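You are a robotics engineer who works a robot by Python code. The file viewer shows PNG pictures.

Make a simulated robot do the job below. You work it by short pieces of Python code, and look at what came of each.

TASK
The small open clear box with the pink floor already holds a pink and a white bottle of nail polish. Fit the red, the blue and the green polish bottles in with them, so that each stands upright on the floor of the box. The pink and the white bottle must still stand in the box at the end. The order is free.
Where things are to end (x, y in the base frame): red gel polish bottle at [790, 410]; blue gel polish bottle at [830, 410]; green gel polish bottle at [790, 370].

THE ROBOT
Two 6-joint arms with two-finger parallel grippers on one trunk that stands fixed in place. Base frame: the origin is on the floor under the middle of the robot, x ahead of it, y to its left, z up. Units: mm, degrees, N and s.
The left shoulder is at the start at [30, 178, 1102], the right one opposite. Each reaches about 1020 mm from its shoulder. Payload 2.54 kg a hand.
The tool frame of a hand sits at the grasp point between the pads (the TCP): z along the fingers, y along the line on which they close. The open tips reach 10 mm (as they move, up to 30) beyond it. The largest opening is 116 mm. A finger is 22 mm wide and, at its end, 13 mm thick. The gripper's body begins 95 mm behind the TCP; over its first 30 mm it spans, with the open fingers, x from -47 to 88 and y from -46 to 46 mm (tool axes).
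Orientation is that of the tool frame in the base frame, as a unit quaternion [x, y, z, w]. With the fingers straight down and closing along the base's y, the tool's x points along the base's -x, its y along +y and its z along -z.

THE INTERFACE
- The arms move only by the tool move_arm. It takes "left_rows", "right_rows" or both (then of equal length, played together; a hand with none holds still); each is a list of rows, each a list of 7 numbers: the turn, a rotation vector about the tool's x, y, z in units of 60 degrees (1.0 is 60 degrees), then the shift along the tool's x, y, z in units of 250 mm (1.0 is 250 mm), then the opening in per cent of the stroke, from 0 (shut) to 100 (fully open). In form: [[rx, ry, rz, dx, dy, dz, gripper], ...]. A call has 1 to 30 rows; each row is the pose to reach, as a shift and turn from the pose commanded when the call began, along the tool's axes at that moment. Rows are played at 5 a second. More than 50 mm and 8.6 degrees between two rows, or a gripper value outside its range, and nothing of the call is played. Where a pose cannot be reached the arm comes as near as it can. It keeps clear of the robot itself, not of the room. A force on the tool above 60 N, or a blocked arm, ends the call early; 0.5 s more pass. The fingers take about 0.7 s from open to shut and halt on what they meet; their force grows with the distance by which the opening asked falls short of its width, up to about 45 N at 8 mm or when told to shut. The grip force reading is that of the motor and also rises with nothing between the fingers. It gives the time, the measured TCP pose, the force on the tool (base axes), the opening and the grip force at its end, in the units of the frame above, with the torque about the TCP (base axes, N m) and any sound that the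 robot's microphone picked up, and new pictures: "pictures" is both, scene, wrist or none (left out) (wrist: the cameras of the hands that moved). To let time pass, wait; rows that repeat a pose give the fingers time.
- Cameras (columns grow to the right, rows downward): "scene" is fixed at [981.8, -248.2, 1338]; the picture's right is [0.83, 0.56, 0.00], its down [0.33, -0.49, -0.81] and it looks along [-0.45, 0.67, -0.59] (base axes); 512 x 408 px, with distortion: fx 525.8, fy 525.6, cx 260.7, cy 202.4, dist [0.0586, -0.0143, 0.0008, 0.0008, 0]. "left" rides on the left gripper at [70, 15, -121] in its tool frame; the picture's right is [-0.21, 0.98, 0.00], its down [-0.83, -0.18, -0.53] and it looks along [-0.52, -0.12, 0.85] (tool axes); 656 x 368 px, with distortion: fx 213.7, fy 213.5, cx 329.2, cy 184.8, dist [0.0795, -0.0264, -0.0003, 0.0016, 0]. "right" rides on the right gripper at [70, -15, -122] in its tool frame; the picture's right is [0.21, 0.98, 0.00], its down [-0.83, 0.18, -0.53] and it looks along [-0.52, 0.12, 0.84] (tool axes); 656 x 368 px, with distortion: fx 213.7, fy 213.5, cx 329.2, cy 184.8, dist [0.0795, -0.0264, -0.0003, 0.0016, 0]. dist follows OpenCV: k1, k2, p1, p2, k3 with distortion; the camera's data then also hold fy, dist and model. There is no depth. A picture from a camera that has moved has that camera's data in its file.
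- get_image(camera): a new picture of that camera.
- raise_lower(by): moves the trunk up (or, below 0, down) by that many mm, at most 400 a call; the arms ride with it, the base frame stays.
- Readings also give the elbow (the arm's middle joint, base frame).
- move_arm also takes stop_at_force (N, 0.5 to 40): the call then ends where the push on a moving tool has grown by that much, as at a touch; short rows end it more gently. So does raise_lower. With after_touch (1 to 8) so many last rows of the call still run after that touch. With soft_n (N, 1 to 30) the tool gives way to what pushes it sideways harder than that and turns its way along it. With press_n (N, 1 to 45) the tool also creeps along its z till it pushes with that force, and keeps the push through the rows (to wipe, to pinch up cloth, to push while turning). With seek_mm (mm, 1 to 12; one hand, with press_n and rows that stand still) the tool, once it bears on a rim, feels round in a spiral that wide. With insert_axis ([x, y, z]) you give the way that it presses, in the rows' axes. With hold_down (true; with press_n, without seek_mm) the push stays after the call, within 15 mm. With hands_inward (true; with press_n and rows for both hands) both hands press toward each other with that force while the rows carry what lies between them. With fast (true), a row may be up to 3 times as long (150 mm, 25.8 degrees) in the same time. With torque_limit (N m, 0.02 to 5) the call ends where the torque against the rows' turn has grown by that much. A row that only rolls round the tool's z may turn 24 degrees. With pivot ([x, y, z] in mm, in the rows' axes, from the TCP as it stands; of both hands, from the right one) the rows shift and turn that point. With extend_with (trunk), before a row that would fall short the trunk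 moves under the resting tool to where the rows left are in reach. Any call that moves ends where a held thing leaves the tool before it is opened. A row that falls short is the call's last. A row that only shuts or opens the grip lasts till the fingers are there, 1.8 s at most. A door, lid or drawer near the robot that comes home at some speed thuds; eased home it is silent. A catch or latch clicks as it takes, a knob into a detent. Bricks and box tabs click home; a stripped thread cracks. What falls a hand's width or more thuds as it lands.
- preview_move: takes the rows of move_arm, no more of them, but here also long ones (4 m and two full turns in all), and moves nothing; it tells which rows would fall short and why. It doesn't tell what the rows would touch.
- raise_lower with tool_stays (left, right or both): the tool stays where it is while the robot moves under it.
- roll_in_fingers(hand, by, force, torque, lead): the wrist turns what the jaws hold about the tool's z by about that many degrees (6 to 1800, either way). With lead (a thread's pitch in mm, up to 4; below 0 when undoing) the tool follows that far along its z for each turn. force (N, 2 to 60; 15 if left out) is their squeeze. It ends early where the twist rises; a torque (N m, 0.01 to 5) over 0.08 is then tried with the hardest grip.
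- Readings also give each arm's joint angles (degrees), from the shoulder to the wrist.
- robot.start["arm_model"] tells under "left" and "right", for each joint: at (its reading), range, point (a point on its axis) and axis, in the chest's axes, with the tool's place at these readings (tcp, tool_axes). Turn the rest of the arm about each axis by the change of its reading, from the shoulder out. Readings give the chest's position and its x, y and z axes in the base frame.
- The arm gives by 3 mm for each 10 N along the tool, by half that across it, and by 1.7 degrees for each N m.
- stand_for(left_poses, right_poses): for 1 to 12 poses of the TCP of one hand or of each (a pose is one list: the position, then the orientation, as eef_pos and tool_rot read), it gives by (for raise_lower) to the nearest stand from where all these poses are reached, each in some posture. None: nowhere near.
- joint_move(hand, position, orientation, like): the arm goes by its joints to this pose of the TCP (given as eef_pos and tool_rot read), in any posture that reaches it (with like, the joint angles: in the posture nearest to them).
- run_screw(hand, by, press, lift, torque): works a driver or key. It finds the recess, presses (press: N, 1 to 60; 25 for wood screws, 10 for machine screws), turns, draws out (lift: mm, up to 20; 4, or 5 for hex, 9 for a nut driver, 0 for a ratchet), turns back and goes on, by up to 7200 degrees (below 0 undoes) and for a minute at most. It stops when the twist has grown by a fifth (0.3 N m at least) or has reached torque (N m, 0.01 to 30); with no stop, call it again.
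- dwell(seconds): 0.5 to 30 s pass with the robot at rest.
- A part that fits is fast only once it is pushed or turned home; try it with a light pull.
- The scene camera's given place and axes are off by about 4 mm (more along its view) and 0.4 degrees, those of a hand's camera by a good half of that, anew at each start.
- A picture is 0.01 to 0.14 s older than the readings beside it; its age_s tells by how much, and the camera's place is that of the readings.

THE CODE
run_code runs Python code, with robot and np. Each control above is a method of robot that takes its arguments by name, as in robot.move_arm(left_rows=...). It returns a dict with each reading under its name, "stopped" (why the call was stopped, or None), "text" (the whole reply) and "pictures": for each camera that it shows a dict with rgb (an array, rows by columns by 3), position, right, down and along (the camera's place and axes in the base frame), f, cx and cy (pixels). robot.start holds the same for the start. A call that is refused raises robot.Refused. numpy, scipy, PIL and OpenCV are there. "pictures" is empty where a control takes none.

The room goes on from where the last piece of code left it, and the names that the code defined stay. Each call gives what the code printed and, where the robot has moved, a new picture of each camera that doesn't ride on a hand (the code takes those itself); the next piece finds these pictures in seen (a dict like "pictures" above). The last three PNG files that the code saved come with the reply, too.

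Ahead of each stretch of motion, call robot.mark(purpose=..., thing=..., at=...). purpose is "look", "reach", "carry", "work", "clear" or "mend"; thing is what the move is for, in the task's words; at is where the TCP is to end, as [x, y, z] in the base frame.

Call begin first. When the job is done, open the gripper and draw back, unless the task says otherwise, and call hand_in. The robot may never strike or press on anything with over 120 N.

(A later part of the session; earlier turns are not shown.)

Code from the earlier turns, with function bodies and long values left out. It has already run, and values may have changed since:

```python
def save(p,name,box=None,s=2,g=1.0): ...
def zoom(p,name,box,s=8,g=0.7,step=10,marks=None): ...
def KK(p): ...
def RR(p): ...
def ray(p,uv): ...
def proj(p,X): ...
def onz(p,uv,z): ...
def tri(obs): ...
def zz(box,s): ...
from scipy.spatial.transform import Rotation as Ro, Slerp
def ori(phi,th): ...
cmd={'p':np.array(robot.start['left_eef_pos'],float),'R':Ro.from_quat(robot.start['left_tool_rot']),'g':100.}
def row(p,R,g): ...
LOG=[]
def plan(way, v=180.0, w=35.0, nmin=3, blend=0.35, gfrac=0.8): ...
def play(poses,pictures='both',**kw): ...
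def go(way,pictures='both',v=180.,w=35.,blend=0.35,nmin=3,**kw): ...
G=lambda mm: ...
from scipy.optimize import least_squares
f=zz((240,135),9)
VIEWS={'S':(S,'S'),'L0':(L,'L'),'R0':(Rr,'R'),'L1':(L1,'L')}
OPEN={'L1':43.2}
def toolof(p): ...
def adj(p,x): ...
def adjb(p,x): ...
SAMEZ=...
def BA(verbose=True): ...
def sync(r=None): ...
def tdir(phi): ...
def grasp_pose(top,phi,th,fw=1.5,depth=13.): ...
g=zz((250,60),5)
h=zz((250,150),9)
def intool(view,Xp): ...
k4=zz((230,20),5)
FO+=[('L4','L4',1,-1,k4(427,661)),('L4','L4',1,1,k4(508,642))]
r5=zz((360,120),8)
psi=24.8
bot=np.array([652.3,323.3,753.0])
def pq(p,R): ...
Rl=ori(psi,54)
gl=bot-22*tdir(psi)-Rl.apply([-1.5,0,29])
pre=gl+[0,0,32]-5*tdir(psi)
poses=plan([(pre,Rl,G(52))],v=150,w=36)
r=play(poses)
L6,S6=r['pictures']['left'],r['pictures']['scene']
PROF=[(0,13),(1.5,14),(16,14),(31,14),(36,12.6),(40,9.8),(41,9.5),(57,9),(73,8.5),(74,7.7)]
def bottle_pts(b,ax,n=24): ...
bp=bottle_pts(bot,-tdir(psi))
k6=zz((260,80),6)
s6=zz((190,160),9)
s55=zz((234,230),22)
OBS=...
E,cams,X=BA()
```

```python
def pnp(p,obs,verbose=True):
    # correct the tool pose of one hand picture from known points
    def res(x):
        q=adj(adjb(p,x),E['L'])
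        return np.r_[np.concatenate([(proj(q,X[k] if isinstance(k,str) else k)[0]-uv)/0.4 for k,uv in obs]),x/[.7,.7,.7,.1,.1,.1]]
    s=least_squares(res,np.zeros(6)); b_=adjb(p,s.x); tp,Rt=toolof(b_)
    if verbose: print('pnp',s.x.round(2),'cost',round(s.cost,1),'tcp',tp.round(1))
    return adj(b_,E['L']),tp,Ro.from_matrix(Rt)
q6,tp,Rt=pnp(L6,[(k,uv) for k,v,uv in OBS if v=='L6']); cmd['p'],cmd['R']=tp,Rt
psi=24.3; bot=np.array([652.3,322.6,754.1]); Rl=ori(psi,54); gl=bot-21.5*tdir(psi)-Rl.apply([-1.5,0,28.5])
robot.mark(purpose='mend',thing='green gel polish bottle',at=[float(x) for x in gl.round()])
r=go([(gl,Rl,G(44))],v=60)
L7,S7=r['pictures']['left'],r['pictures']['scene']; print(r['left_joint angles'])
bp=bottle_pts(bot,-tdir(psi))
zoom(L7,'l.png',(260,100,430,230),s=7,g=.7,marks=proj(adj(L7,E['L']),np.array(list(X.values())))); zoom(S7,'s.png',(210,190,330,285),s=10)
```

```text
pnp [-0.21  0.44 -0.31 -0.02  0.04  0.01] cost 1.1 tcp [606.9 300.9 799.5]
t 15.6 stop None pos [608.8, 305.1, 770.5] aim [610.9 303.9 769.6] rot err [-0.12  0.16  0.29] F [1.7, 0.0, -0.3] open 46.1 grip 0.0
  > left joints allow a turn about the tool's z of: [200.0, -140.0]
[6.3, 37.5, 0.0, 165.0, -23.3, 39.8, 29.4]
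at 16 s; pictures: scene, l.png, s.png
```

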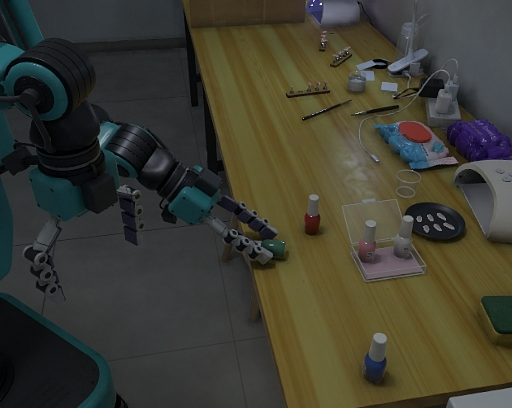

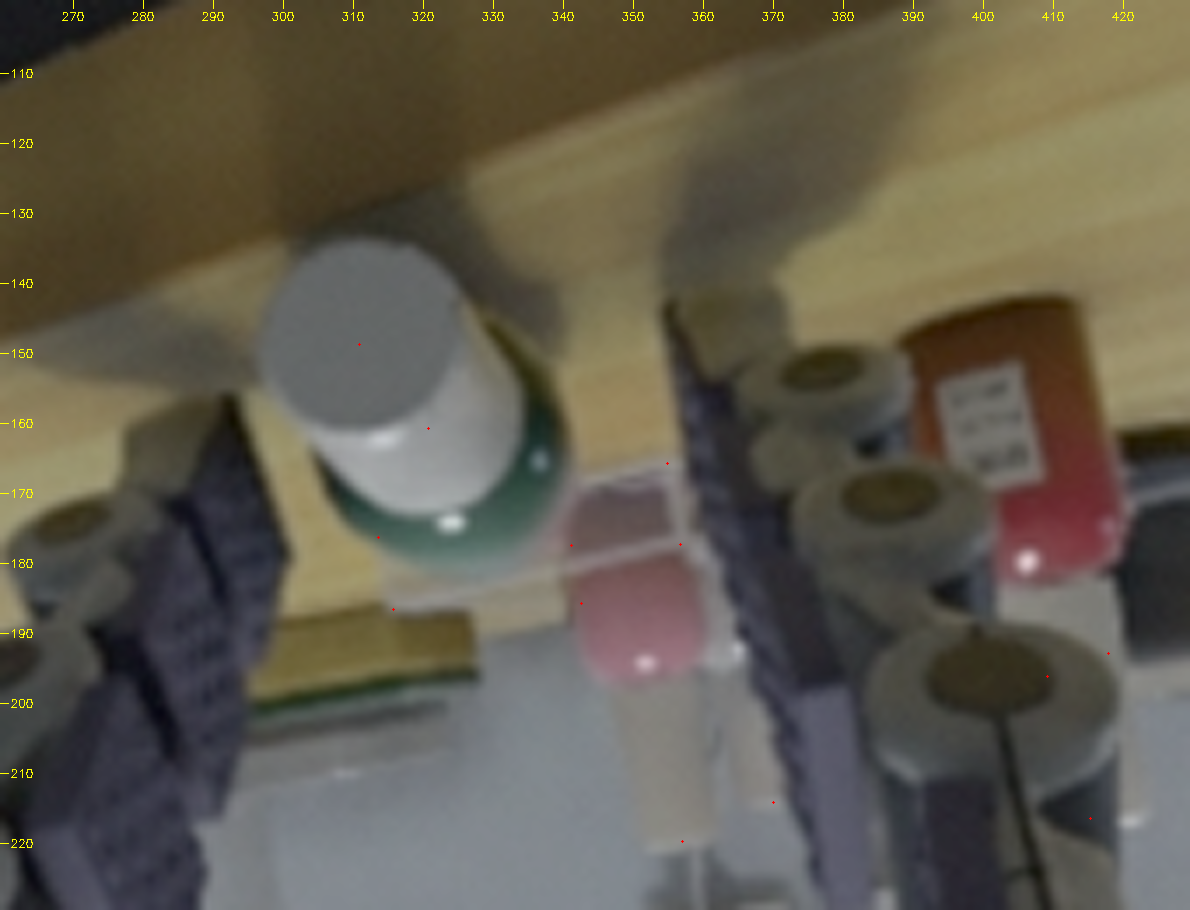

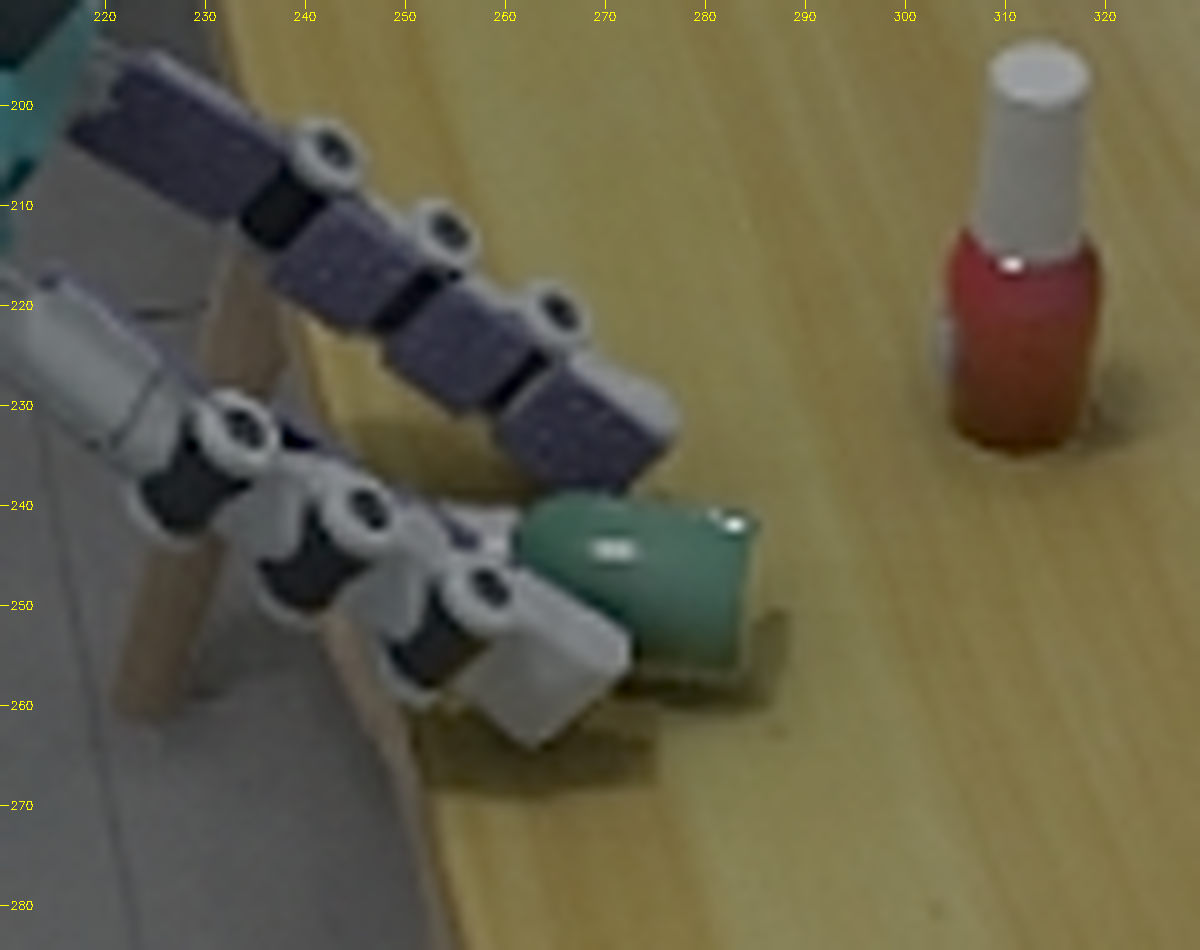

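```python
k7=zz((260,100),7)
q7,tp,Rt=pnp(L7,[('gtop',k7(360,335)),('pink',k7(680,848)),('boxBL0',k7(668,468)),('boxFL1',k7(390,612))])
cmd['p'],cmd['R']=tp,Rt
for h_ in (21.5,32): print(Rt.inv().apply(bot-h_*tdir(psi)-tp).round(1))
r=play([((tp+gl)/2,Rl,G(44)),(gl,Rl,G(39)),(gl,Rl,G(34)),(gl,Rl,G(28)),(gl,Rl,G(20)),(gl,Rl,0)])
L8,S8=r['pictures']['left'],r['pictures']['scene']
zoom(L8,'l.png',(260,100,430,230),s=7,g=.7,marks=proj(adj(L8,E['L']),np.array(list(X.values())))); zoom(S8,'s.png',(210,190,330,285),s=10)
```

```text
pnp [ 0.62  0.17  0.19 -0.11  0.16  0.09] cost 6.5 tcp [610.  305.1 769.8]
[-1.8 -1.6 28.9]
[ 4.5 -1.5 20.4]
t 17.8 stop None pos [609.3, 303.2, 770.4] aim [610.9 303.9 769.6] rot err [ 0.1  -0.37 -0.19] F [0.2, -0.7, -0.2] open 27.3 grip 43.9
  > left joints allow a turn about the tool's z of: [200.0, -140.0]
at 18 s; pictures: scene, l.png, s.png
```

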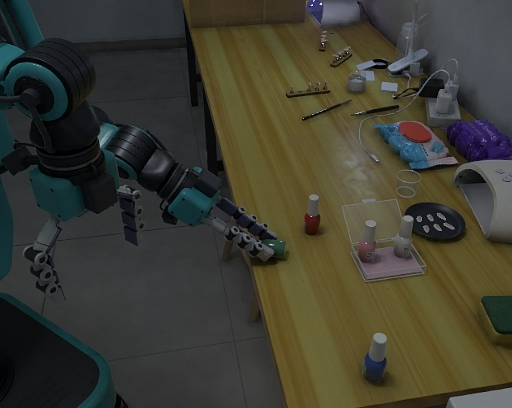

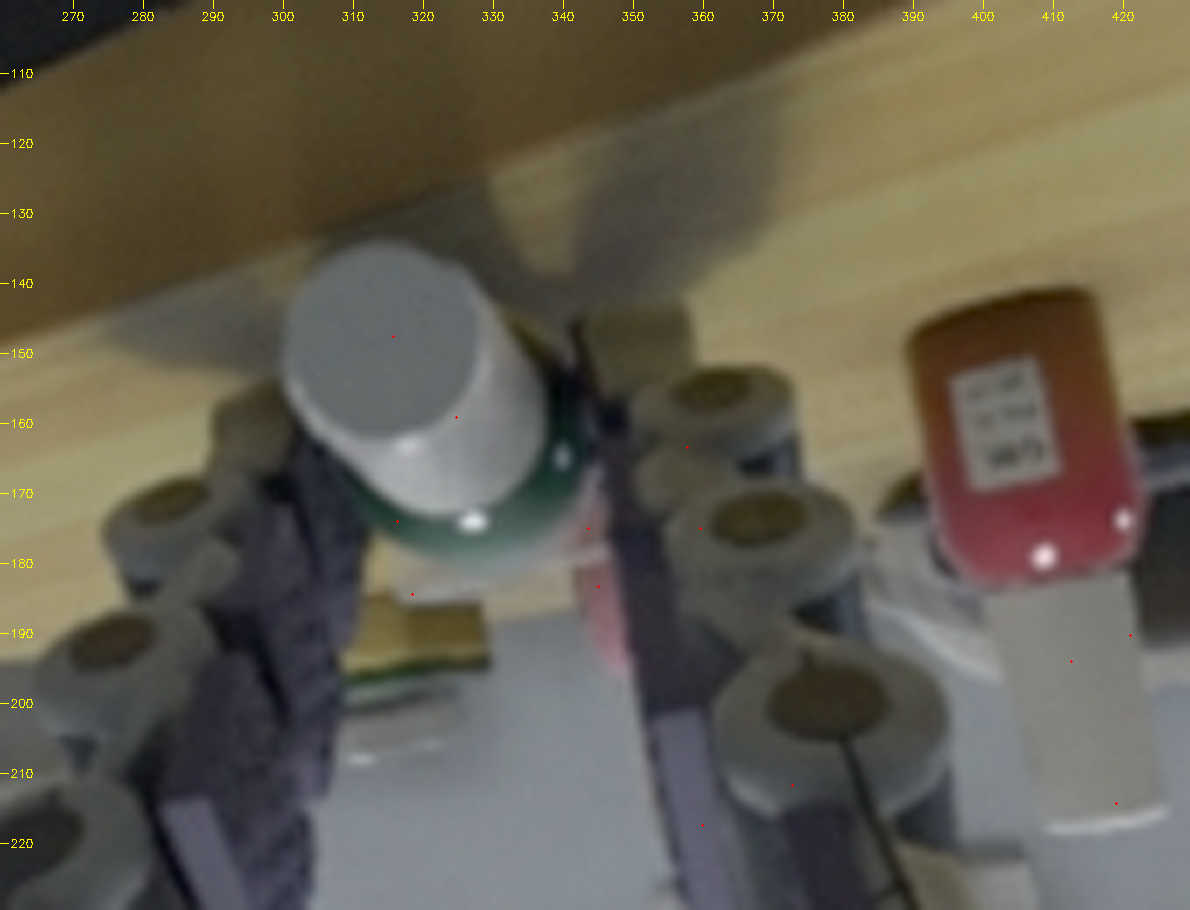

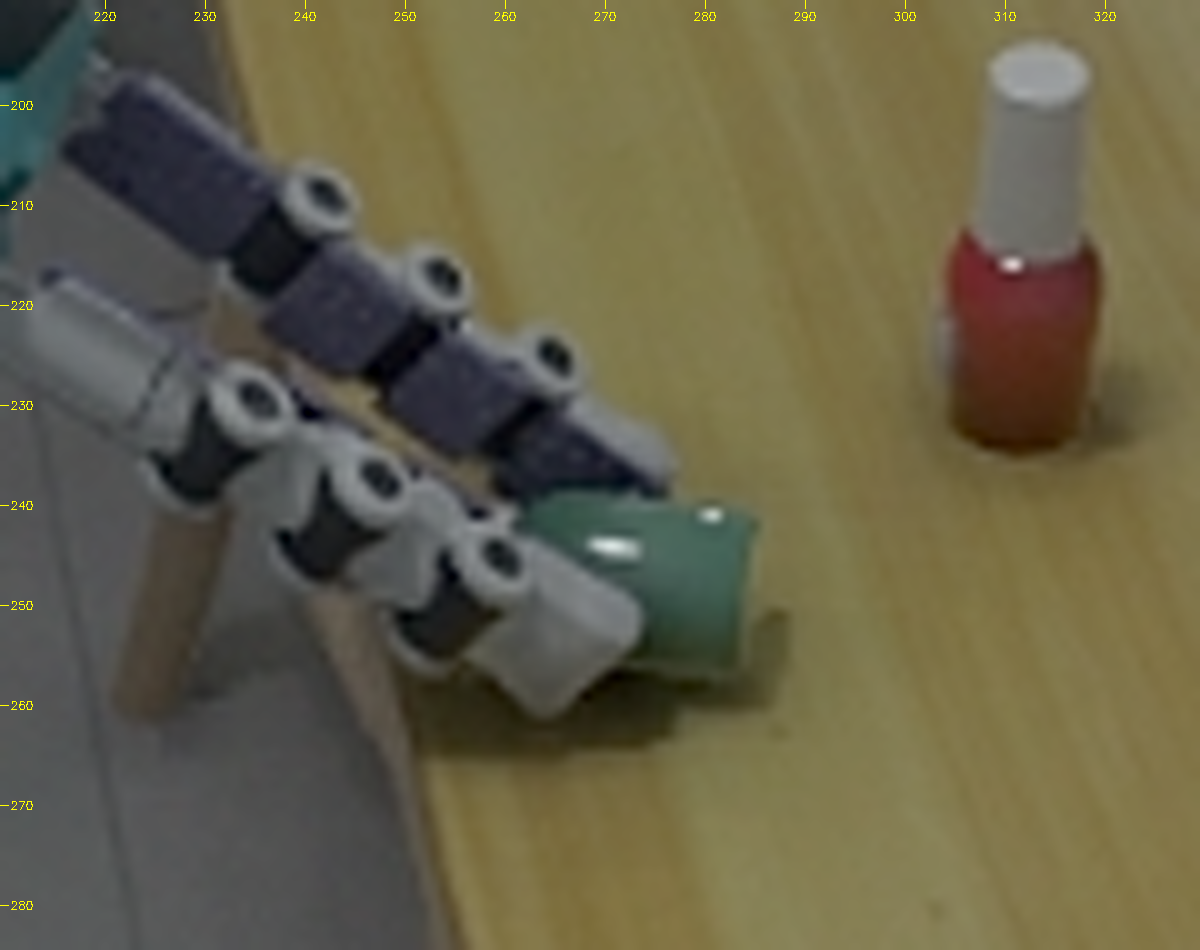

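```python
q8,tp,Rt=pnp(L8,[('red',k7(1105,820)),('boxFL1',k7(403,604)),('gtop',k7(382,338))])
cmd['p'],cmd['R']=tp,Rt
hb=Rt.inv().apply(bot-tp); hax=Rt.inv().apply(-tdir(psi)); print(hb,hax); hb[1]=0; hax[1]=0
Rf=ori(139.6,-36); pf=np.array([790,370,742.5])-Rf.apply(hb)
robot.mark(purpose='mend',thing='green gel polish bottle',at=[float(x) for x in (tp+[50,14,18]).round()])
r=go([(tp+[4,1,9],Rt,0),(tp+[50,14,18],Rt,0)],v=70,blend=.5)
L9,S9=r['pictures']['left'],r['pictures']['scene']
zoom(L9,'l.png',(260,100,430,230),s=7,g=.7)
```

```text
pnp [ 0.09  1.22 -0.56 -0.17  0.13  0.15] cost 13.1 tcp [610.4 303.3 769.6]
[-14.41541913   0.42951358  46.42989109] [ 0.58472065 -0.00105613 -0.81123403]
t 20.0 stop None pos [661.1, 315.9, 789.1] aim [660.4 317.3 787.6] rot err [ 0.02 -0.14 -0.18] F [0.5, 0.3, 0.1] open 27.3 grip 43.4
  > left joints allow a turn about the tool's z of: [200.0, -140.0]
at 20 s; pictures: scene, l.png
```

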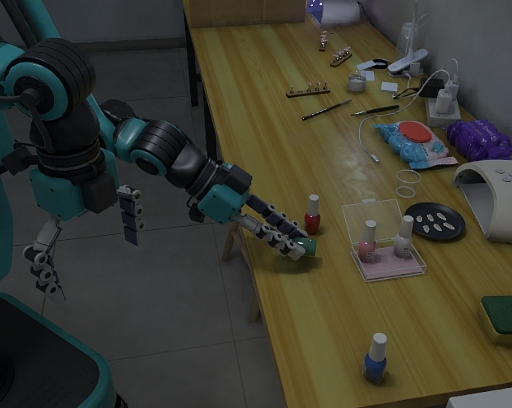

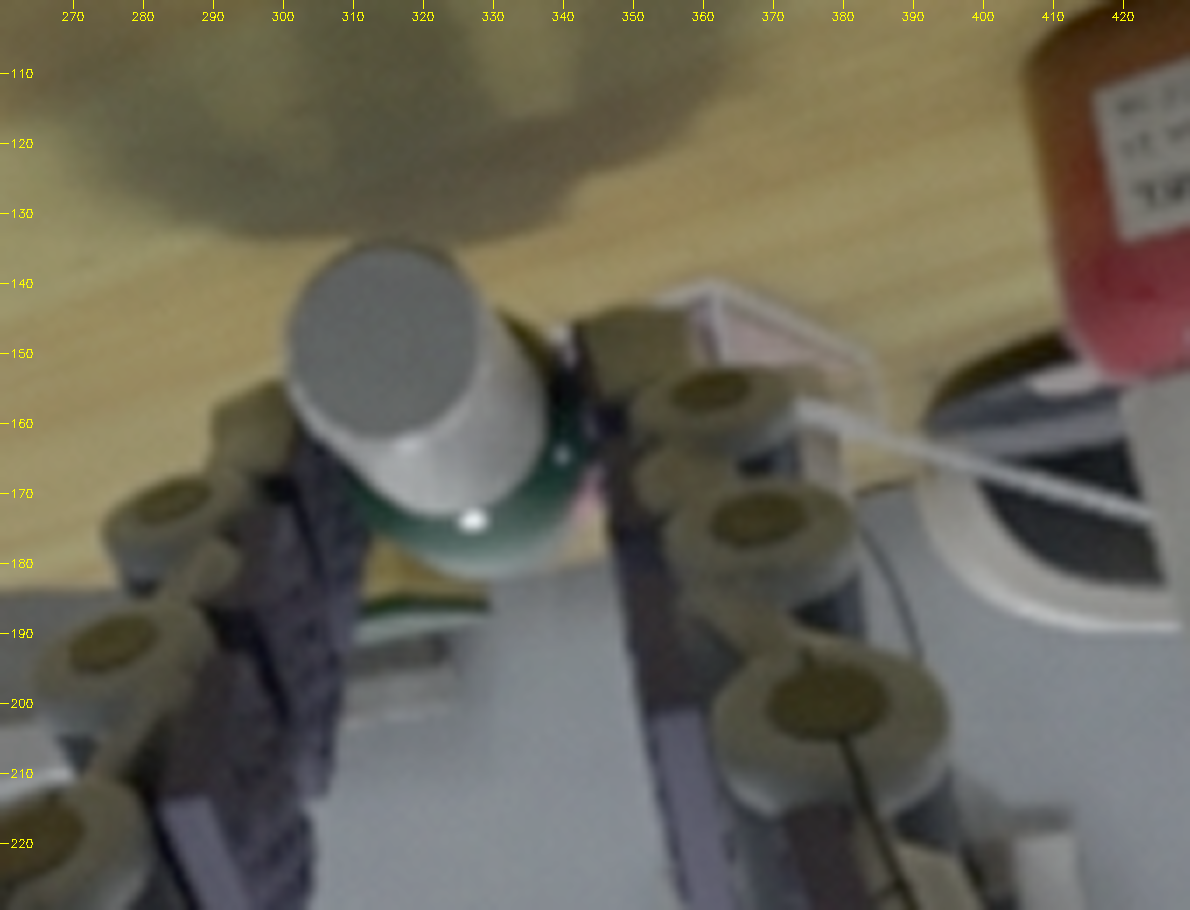

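```python
from scipy.spatial import cKDTree
def boxpts(lo,hi,st):
    ax=[np.linspace(lo[i],hi[i],max(2,int((hi[i]-lo[i])/st)+1)) for i in range(3)]
    Pp=np.stack(np.meshgrid(*ax),-1).reshape(-1,3); m=(np.isclose(Pp,lo)|np.isclose(Pp,hi)).any(1); return Pp[m]
def handpts(op):
    o=op/2; F=np.r_[boxpts((-11,o,11),(11,o+13,29),1.5),boxpts((-12,o,-50),(12,o+23,11),2),boxpts((-12,min(o,15),-95),(12,max(o+23,42),-50),4)]
    return np.r_[F,F*[1,-1,1],boxpts((-47,-58,-160),(88,58,-95),6)]
def solid(b,ax=(0,0,1)):
    hs=np.arange(0,74.1,1.5); rs=np.interp(hs,*zip(*PROF)); ax=np.array(ax,float); e1=np.cross(ax,[0.1,1,0.05]); e1/=np.linalg.norm(e1); e2=np.cross(ax,e1)
    return np.array([b+h_*ax+r_*(np.cos(t)*e1+np.sin(t)*e2) for h_,r_ in list(zip(hs,rs))+[(74,4),(0,7)] for t in np.linspace(0,2*np.pi,40,endpoint=False)])
def quad(a_,b_,c_): return np.array([a_+s*(b_-a_)+t*(c_-a_) for s in np.linspace(0,1,int(np.linalg.norm(b_-a_)/1.2)) for t in np.linspace(0,1,int(np.linalg.norm(c_-a_)/1.5))])
BR0=X['boxBL0']+X['boxFR0']-X['boxFL0']; hz=np.array([0,0,17.])
OBST={k:solid(X[k]-[0,0,74]) for k in('red','pink','white','blue')}
OBST['box']=np.concatenate([quad(p_,q_,p_+hz) for p_,q_ in[(X['boxBL0'],X['boxFL0']),(X['boxFL0'],X['boxFR0']),(X['boxFR0'],BR0),(BR0,X['boxBL0'])]])
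OBST['lid']=quad(X['lidL'],X['lidR'],X['boxBL1'])
def clearance(poses,op=None,held=None,skip=(),start=True):
    ps=([(cmd['p'],cmd['R'],cmd['g'])] if start else [])+list(poses); out={}
    dense=[ps[0]]
    for A_,B_ in zip(ps[:-1],ps[1:]):
        sl=Slerp([0,1],Ro.concatenate([A_[1],B_[1]])); dense+=[(A_[0]*(1-t)+B_[0]*t,sl(t),B_[2]) for t in(.5,1)]
    trees={k:cKDTree(v) for k,v in OBST.items() if k not in skip}
    for p,R,g_ in dense:
        for nm_,H in (('hand',handpts(op or g_*1.16)),('held',held)):
            if H is None: continue
            W=p+R.apply(H); out[nm_,'table']=min(out.get((nm_,'table'),999),W[:,2].min()-739.7)
            for k,t in trees.items(): out[nm_,k]=min(out.get((nm_,k),99),t.query(W,distance_upper_bound=40)[0].min())
    return {'-'.join(k):round(float(v),1) for k,v in out.items() if v<40}
sync()
HB=solid(hb,hax)
hov=pf+[0,0,38]+2*tdir(-40.4)
sl=Slerp([0,1],Ro.concatenate([cmd['R'],Rf]))
way=[(np.array([700,318,826.]),sl(.4),0),(hov+[-14,-36,8],sl(.86),0),(hov,Rf,0)]
poses=plan(way,v=110,w=38,blend=.5)
cl=clearance(poses,27.3,HB); print(len(poses),cl, robot.preview_move(left_rows=[row(*x) for x in poses])['text'])
print('final',clearance([(hov,Rf,0),(pf+[0,0,20],Rf,0),(pf,Rf,0)],27.3,HB,start=False))
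if min(cl.values())>7:
    robot.mark(purpose='carry',thing='green gel polish bottle',at=[float(x) for x in pf.round()])
    r=play(poses); L10,S10=r['pictures']['left'],r['pictures']['scene']; print(r['left_joint angles'])
    tp,Rt=toolof(L10); bp=bottle_pts(tp+Rt@hb,Rt@hax)
    zoom(L10,'l.png',(240,100,420,230),s=7,g=.7,marks=proj(adj(L10,E['L']),np.array(list(X.values())))); zoom(S10,'s.png',(330,170,440,295),s=9,marks=proj(cams['S'],bp))
```

```text
21 {'hand-table': 23.5, 'hand-red': 39.6, 'hand-pink': 8.1, 'hand-white': 17.4, 'hand-box': 39.2, 'held-table': 20.0, 'held-pink': 8.5, 'held-box': 23.3} every row is in reach
final {'hand-table': 18.9, 'hand-red': 26.7, 'hand-pink': 3.6, 'hand-white': 12.1, 'hand-box': 1.2, 'hand-lid': 32.8, 'held-table': 2.8, 'held-pink': 4.1, 'held-white': 39.5, 'held-box': 3.5, 'held-lid': 36.2}
t 24.6 stop None pos [779.2, 378.6, 826.6] aim [779.6 378.8 826.5] rot err [ 0.43 -0.06 -0.31] F [-0.6, 0.0, -1.6] open 27.3 grip 44.0
  > left joints allow a turn about the tool's z of: [280.0, -60.0]
[24.7, 56.6, 0.0, 111.0, 33.2, 75.4, 110.0]
at 25 s; pictures: scene, l.png, s.png
```

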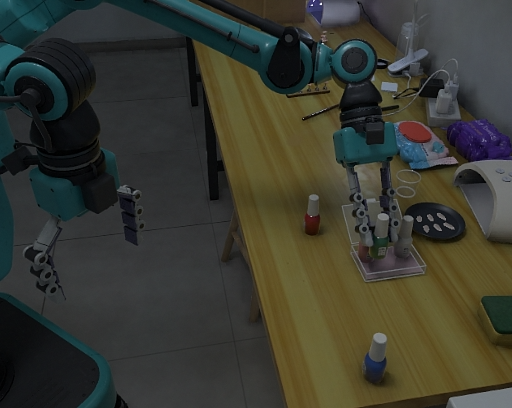

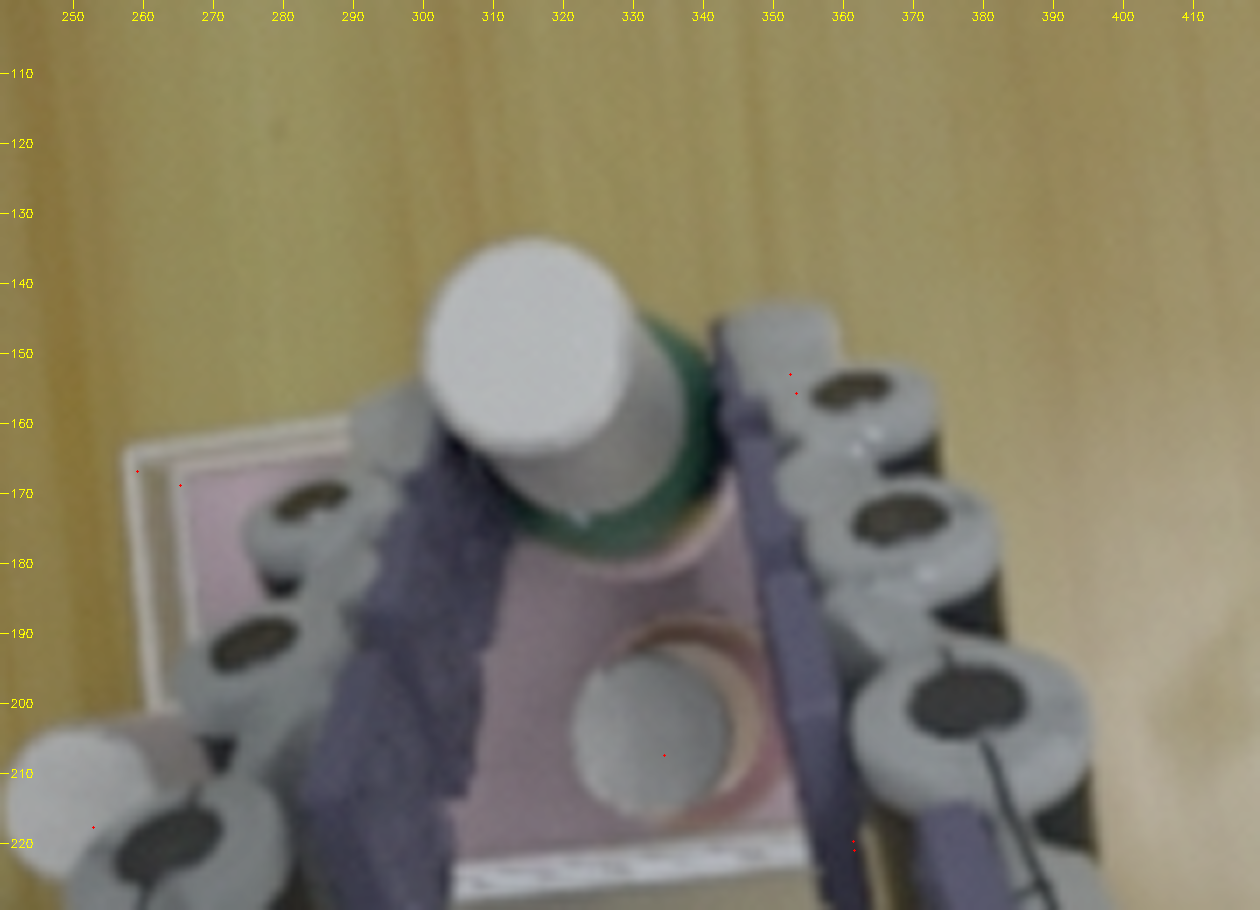

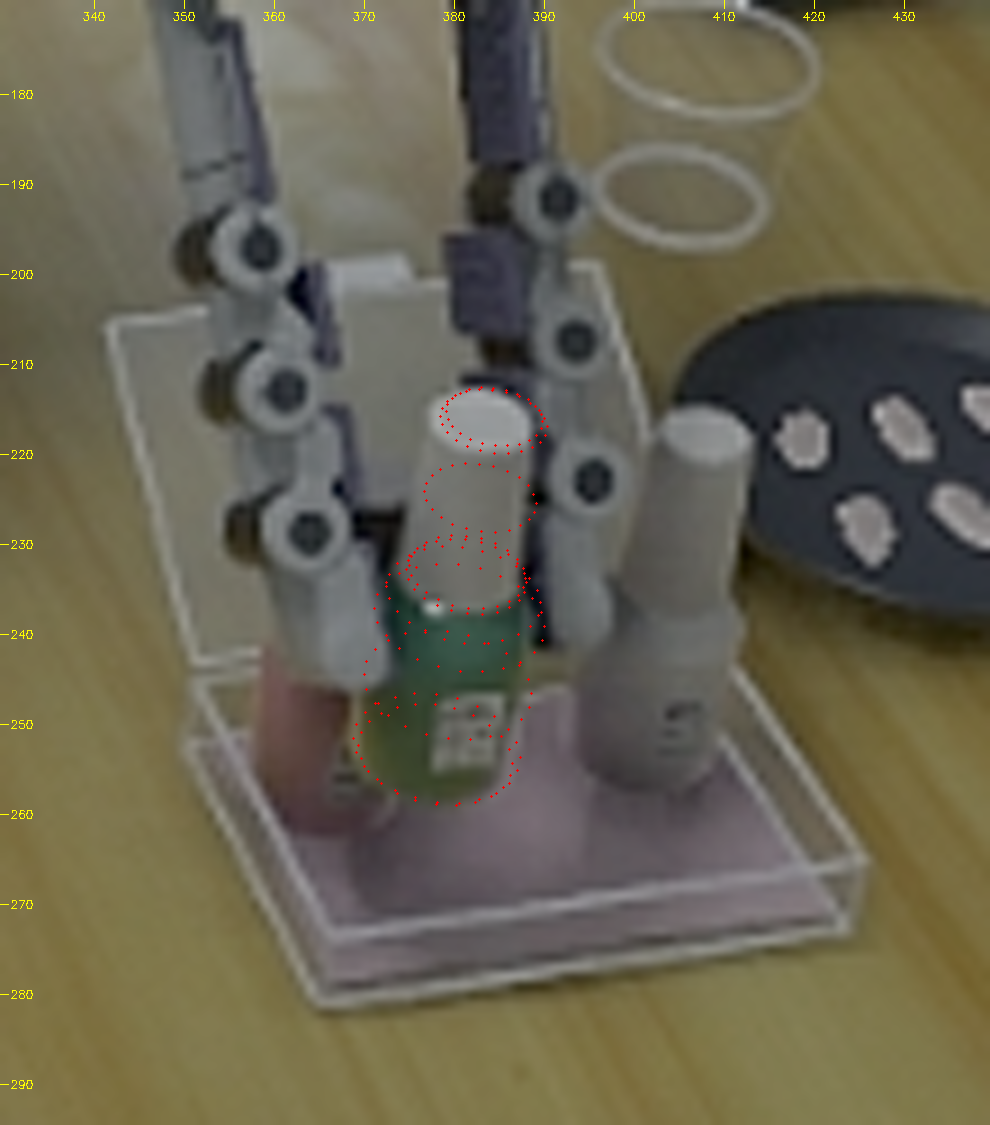

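```python
k10=zz((240,100),7); s10=zz((330,170),9); s7=zz((210,190),10)
VIEWS['L10']=(L10,'L'); OPEN['L10']=27.3; OPEN['L3']=18.1
OBS+=[('pink','L10',k10(650,735)),('white','L10',k10(79,804)),('boxFR1','L10',k10(130,455)),('boxFR0','L10',k10(173,470)),('h10','L10',k10(528,345)),('h10','S',s10(480,420))]
KN=[] # view, pose view, sx, sy, index, uv
def addk(v,t,sx,sy,conv,pts):
    for i,q in enumerate(pts):
        if q: KN.append((v,t,sx,sy,i,conv(*q)))
addk('L3','L3',1,-1,g,[(205,552),(168,655),(113,795)]); addk('L3','L3',1,1,g,[(524,488),(552,579),(592,714)])
addk('L4','L4',1,-1,k4,[(325,750),(290,853),(242,992)]); addk('L4','L4',1,1,k4,[(602,693),(627,786),(662,921)])
addk('L10','L10',1,-1,k10,[(311,502),(254,644),(169,846)]); addk('L10','L10',1,1,k10,[(852,390),(901,519),(968,703)])
addk('S','L10',1,1,s10,[(310,533),(285,391),(260,247)]); addk('S','L10',1,-1,s10,[(593,481),(576,340),(558,199)])
addk('S','L1',-1,-1,f,[(230,519),(196,386),(161,249)]); addk('S','L1',-1,1,f,[(547,388),(522,256),(496,122)])
addk('S','L2',-1,-1,h,[(275,706),(243,577),(213,445)]); addk('S','L2',-1,1,h,[(587,572),(567,445),(546,315)])
addk('S','L3',-1,-1,h,[(324,682),(296,553),(267,423)]); addk('S','L3',-1,1,h,[(520,597),(498,469),(476,339)])
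addk('S','L6',-1,-1,s6,[(584,681),(470,606),(355,530)]); addk('S','L6',-1,1,s6,[(655,415),(550,341),(447,266)])
dzo=lambda op:-0.0017*(op-10)**2
def BA(verbose=True):
    names=sorted({o[0] for o in OBS}); lv=[k for k in VIEWS if VIEWS[k][1]=='L']
    X0=np.array([tri([(VIEWS[v][0],uv) for k,v,uv in OBS if k==n])[0] for n in names])
    n0=25+6*len(lv)
    def unpack(x):
        E={'S':x[0:6],'L':x[6:12],'R':x[12:18]}; base={k:(adjb(p,x[25+6*lv.index(k):31+6*lv.index(k)]) if c=='L' else p) for k,(p,c) in VIEWS.items()}
        cams={k:adj(base[k],E[VIEWS[k][1]]) for k in VIEWS}
        return E,base,cams,dict(zip(names,x[n0:].reshape(-1,3)))
    def res(x):
        E,base,cams,X=unpack(x); out=[]; T={t:toolof(base[t]) for t in lv}
        for k,v,uv in OBS: out+=list((proj(cams[v],X[k])[0]-uv)/(0.6 if k[:3] in('box','lid','gba') else 0.3))
        for v,t,sx,sy,uv in FO: out+=list((proj(cams[v],T[t][0]+T[t][1]@np.array([sx*x[18],sy*OPEN[t]/2,x[19]+dzo(OPEN[t])]))[0]-uv)/0.7)
        for v,t,sx,sy,i,uv in KN: out+=list((proj(cams[v],T[t][0]+T[t][1]@np.array([sx*x[20],sy*(OPEN[t]/2+x[21]),x[22+i]+dzo(OPEN[t])]))[0]-uv)/(0.25 if v=='S' else .6))
        out+=list(E['S']/[3,3,5,.3,.3,.3])+list(E['L']/[1.7,1.7,2.5,.2,.2,.2])+list(E['R']/[2,2,3,.25,.25,.25])
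        out+=list((x[25:n0].reshape(-1,6)/[.6,.6,.6,.12,.12,.12]).ravel())
        out+=[(X[i][2]-X[j][2])/0.3 for i,j in SAMEZ]
        return np.array(out)
    s=least_squares(res,np.r_[np.zeros(18),11,29,11,14,4,-20,-44,np.zeros(6*len(lv)),X0.ravel()],max_nfev=8)
    E,base,cams,X=unpack(s.x)
    if verbose:
        print('cost',s.cost,len(s.fun)-len(s.x),'finger',s.x[18:25].round(1)); print({k:v.round(2) for k,v in E.items()}); print(s.x[25:n0].reshape(-1,6).round(2))
        for k in X: print(k,X[k].round(1))
        print([(OBS[i][0],OBS[i][1],s.fun[2*i:2*i+2].round(1)) for i in range(len(OBS)) if abs(s.fun[2*i:2*i+2]).max()>1.8])
    return E,cams,X,base,s.x[18:25]
E,cams,X,BASE,FP=BA()
tp,Rt=toolof(BASE['L10']); print(tp,Rt.T@(X['h10']-tp),hb+74*hax,Rt@hax)
C=(X['boxBL1']+X['boxFR1'])/2; U=X['boxFR1']-X['boxFL1']; print(np.linalg.norm(U),np.linalg.norm(X['boxFL1']-X['boxBL1'])); U[2]=0;U/=np.linalg.norm(U); V=np.array([U[1],-U[0],0])
uvb=lambda p:np.round([(p-C)@U,(p-C)@V,p[2]],1)
print(C,U,{k:uvb(X[k]) for k in('pink','white','h10','boxFL1','boxFR1','boxBL1')},uvb(np.array([790,370,0])))
```

```text
cost 101.50191691977001 227 finger [ 10.4  29.2  11.7  13.    1.9 -22.3 -46.5]
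{'S': array([ 2.5 , -1.66,  3.17,  0.61, -0.07,  0.48]), 'L': array([ 1.52, -1.08, -3.63, -0.17, -0.05, -0.25]), 'R': array([-0.36,  0.69,  1.87,  0.16,  0.11,  0.17])}
[[-0.25  0.29 -0.07  0.06  0.04 -0.03]
 [ 0.36  0.6  -0.49 -0.04 -0.13 -0.11]
 [ 0.41 -0.93 -0.13  0.12 -0.1  -0.04]
 [ 0.49  0.17  0.93 -0.13  0.07  0.07]
 [ 0.23 -1.    0.67  0.05  0.01 -0.06]
 [-0.38  0.38  0.03 -0.03  0.07  0.03]
 [-1.    0.38 -0.93  0.04 -0.01  0.09]]
blue [869.1 191.9 812.9]
boxBL0 [739.9 390.8 740.9]
boxBL1 [740.4 390.5 757.2]
boxFL0 [789.  342.7 740.9]
boxFL1 [789.2 343.3 757.2]
boxFR0 [858.  414.3 740.9]
boxFR1 [857.5 413.9 757.2]
gbase [615.6 305.5 754.8]
green [663.3 326.9 813.2]
gtop [584.8 291.8 754.1]
h10 [790.4 368.9 855.1]
lidL [696.4 433.4 794.2]
lidR [764.4 502.7 794.2]
pink [766.3 390.6 816.6]
red [656.5 404.6 813.2]
white [809.3 435.  816.5]
[]
[779.47987234 379.42612951 826.98655367] [ 28.70190084   0.64469767 -13.92098878] [ 28.85390885   0.         -13.60142697] [-0.00593642 -0.00541952  0.99996714]
98.21553784994983 67.84176141525369
[798.94378809 402.18644901 757.17071681] [0.69548754 0.71853816 0.        ] {'pink': array([-31. , -15.4, 816.6]), 'white': array([ 30.8, -15.4, 816.5]), 'h10': array([-29.9,  17. , 855.1]), 'boxFL1': array([-49.1,  33.9, 757.2]), 'boxFR1': array([ 49.2,  33.9, 757.2]), 'boxBL1': array([-49.2, -33.9, 757.2])} [-29.3  16.    0. ]
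at 25 s; pictures: none, as the robot has not moved
```

```python
cmd['p'],cmd['R']=tp,Ro.from_matrix(Rt)
htop=Rt.T@(X['h10']-tp); htop[1]=0.3
ZT=816.5
pf=np.array([790,370,ZT])-Rf.apply(htop)
r=go([(pf+[0,0,18],Rf,0)],v=50)
L11,S11=r['pictures']['left'],r['pictures']['scene']
tp,Rt=toolof(L11); bp=bottle_pts(tp+Rt@hb,Rt@hax)
zoom(L11,'l.png',(220,100,420,240),s=7,g=.7,marks=proj(adj(L11,E['L']),np.array(list(X.values())))); zoom(S11,'s.png',(330,170,440,295),s=9)
```

```text
t 26.1 stop None pos [778.3, 379.6, 806.2] aim [778.7 380.  806.4] rot err [0.02 0.28 0.16] F [0.1, -0.4, -1.0] open 27.3 grip 43.7
  > left joints allow a turn about the tool's z of: [280.0, -60.0]
at 26 s; pictures: scene, l.png, s.png
```

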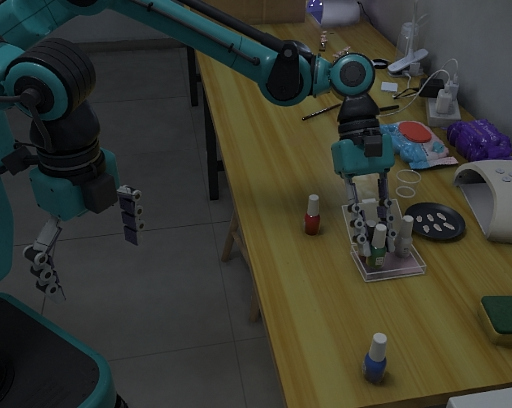

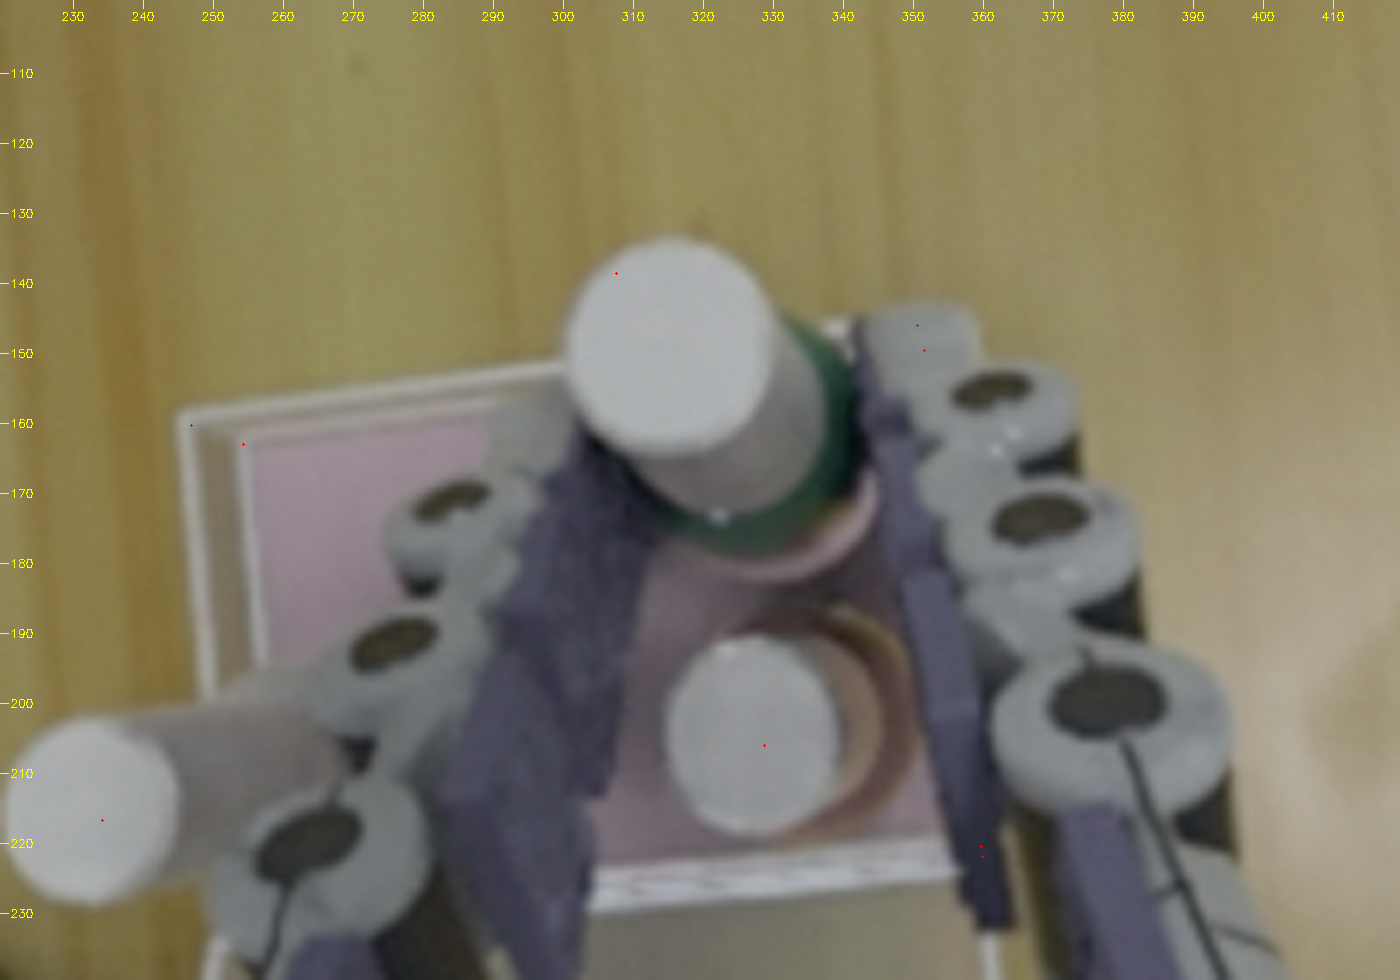

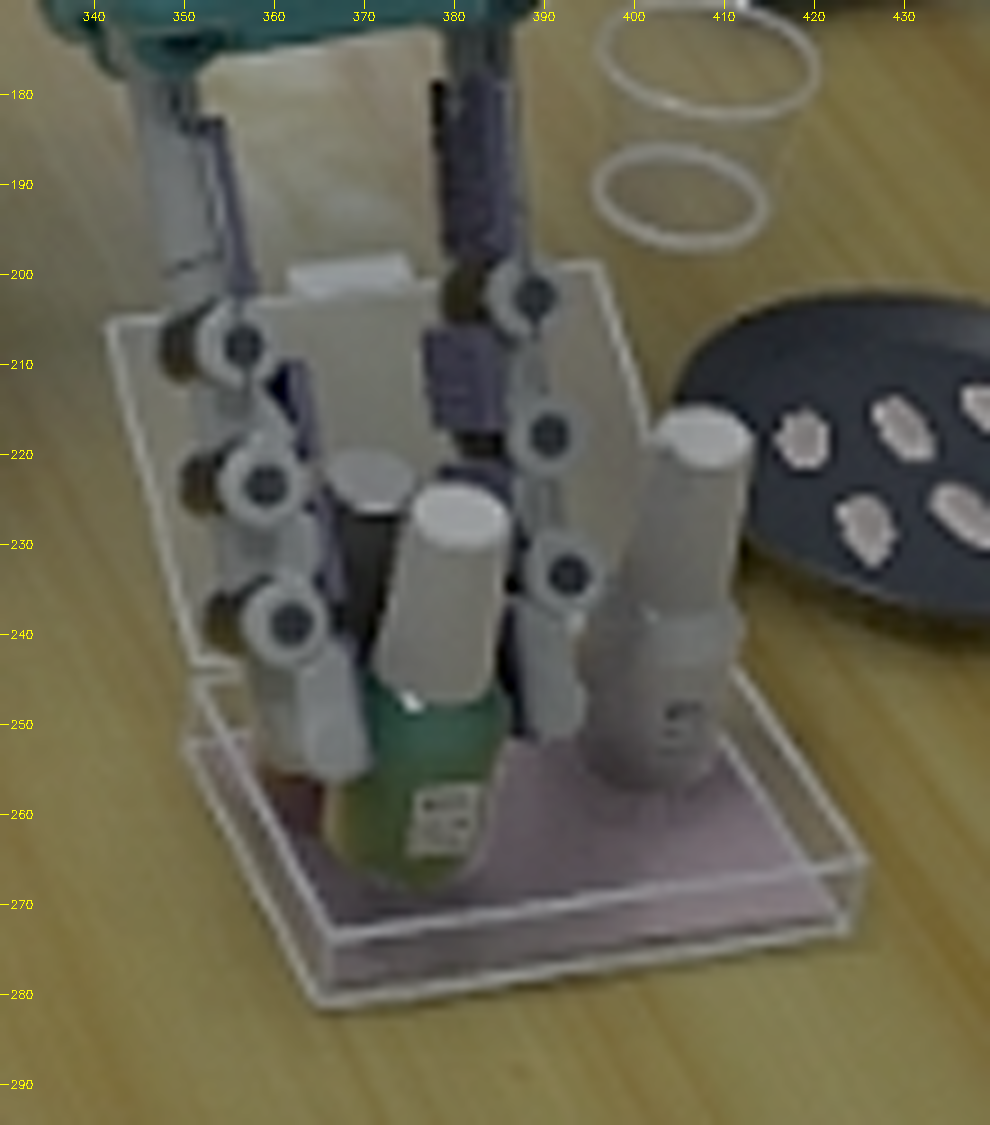

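```python
k11=zz((220,100),7)
o11=[('pink',k11(752,735)),('white',k11(92,812)),('boxFR1',k11(185,417)),('boxFR0',k11(240,436))]
q11,tp,Rt=pnp(L11,o11)
t11,e_=tri([(q11,k11(668,345)),(cams['S'],s10(459,515))]); print(uvb(t11),e_,uvb(tp+Rt.apply(htop)),Rt.apply(hax), 'pink in tool',Rt.inv().apply(X['pink']-tp))
cmd['p'],cmd['R']=tp,Rt
if np.linalg.norm((tp-pf)[:2])<2.2:
    r=play([(np.r_[pf[:2],pf[2]+dz],Rf,0) for dz in (15,11,7,4,2,0.5,-0.8,-2)],stop_at_force=2.5)
    L12,S12=r['pictures']['left'],r['pictures']['scene']; print(r['left_torque'])
    zoom(L12,'l.png',(200,100,400,240),s=7,g=.7,marks=proj(adj(L12,E['L']),np.array(list(X.values())))); zoom(S12,'s.png',(330,170,440,295),s=9,marks=proj(cams['S'],[[790,370,ZT]]))
```

```text
pnp [-1.17  0.1  -0.15  0.04 -0.01  0.04] cost 2.8 tcp [778.4 379.6 806.1]
[-30.1  16.1 834.2] [0.0, 0.0] [-29.7  16.1 834.1] [0.00292128 0.0014686  0.9999941 ] pink in tool [ -7.06109153  -0.54223446 -18.03050245]
t 28.2 stop stopped in row 8 (left hand): the force on the tool changed by as much as was asked; the commanded pose now lies on the row's line, as far along as the tool got pos [779.4, 380.8, 789.7] aim [778.7 380.  786.4] rot err [-0.04 -0.2   0.21] F [-0.7, 0.0, 1.2] open 27.3 grip 43.4
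  > left joints allow a turn about the tool's z of: [280.0, -60.0]
  > stopped in row 8 (left hand): the force on the tool changed by as much as was asked; the commanded pose now lies on the row's line, as far along as the tool got
[-0.02, 0.0, -0.01]
at 28 s; pictures: scene, l.png, s.png
```

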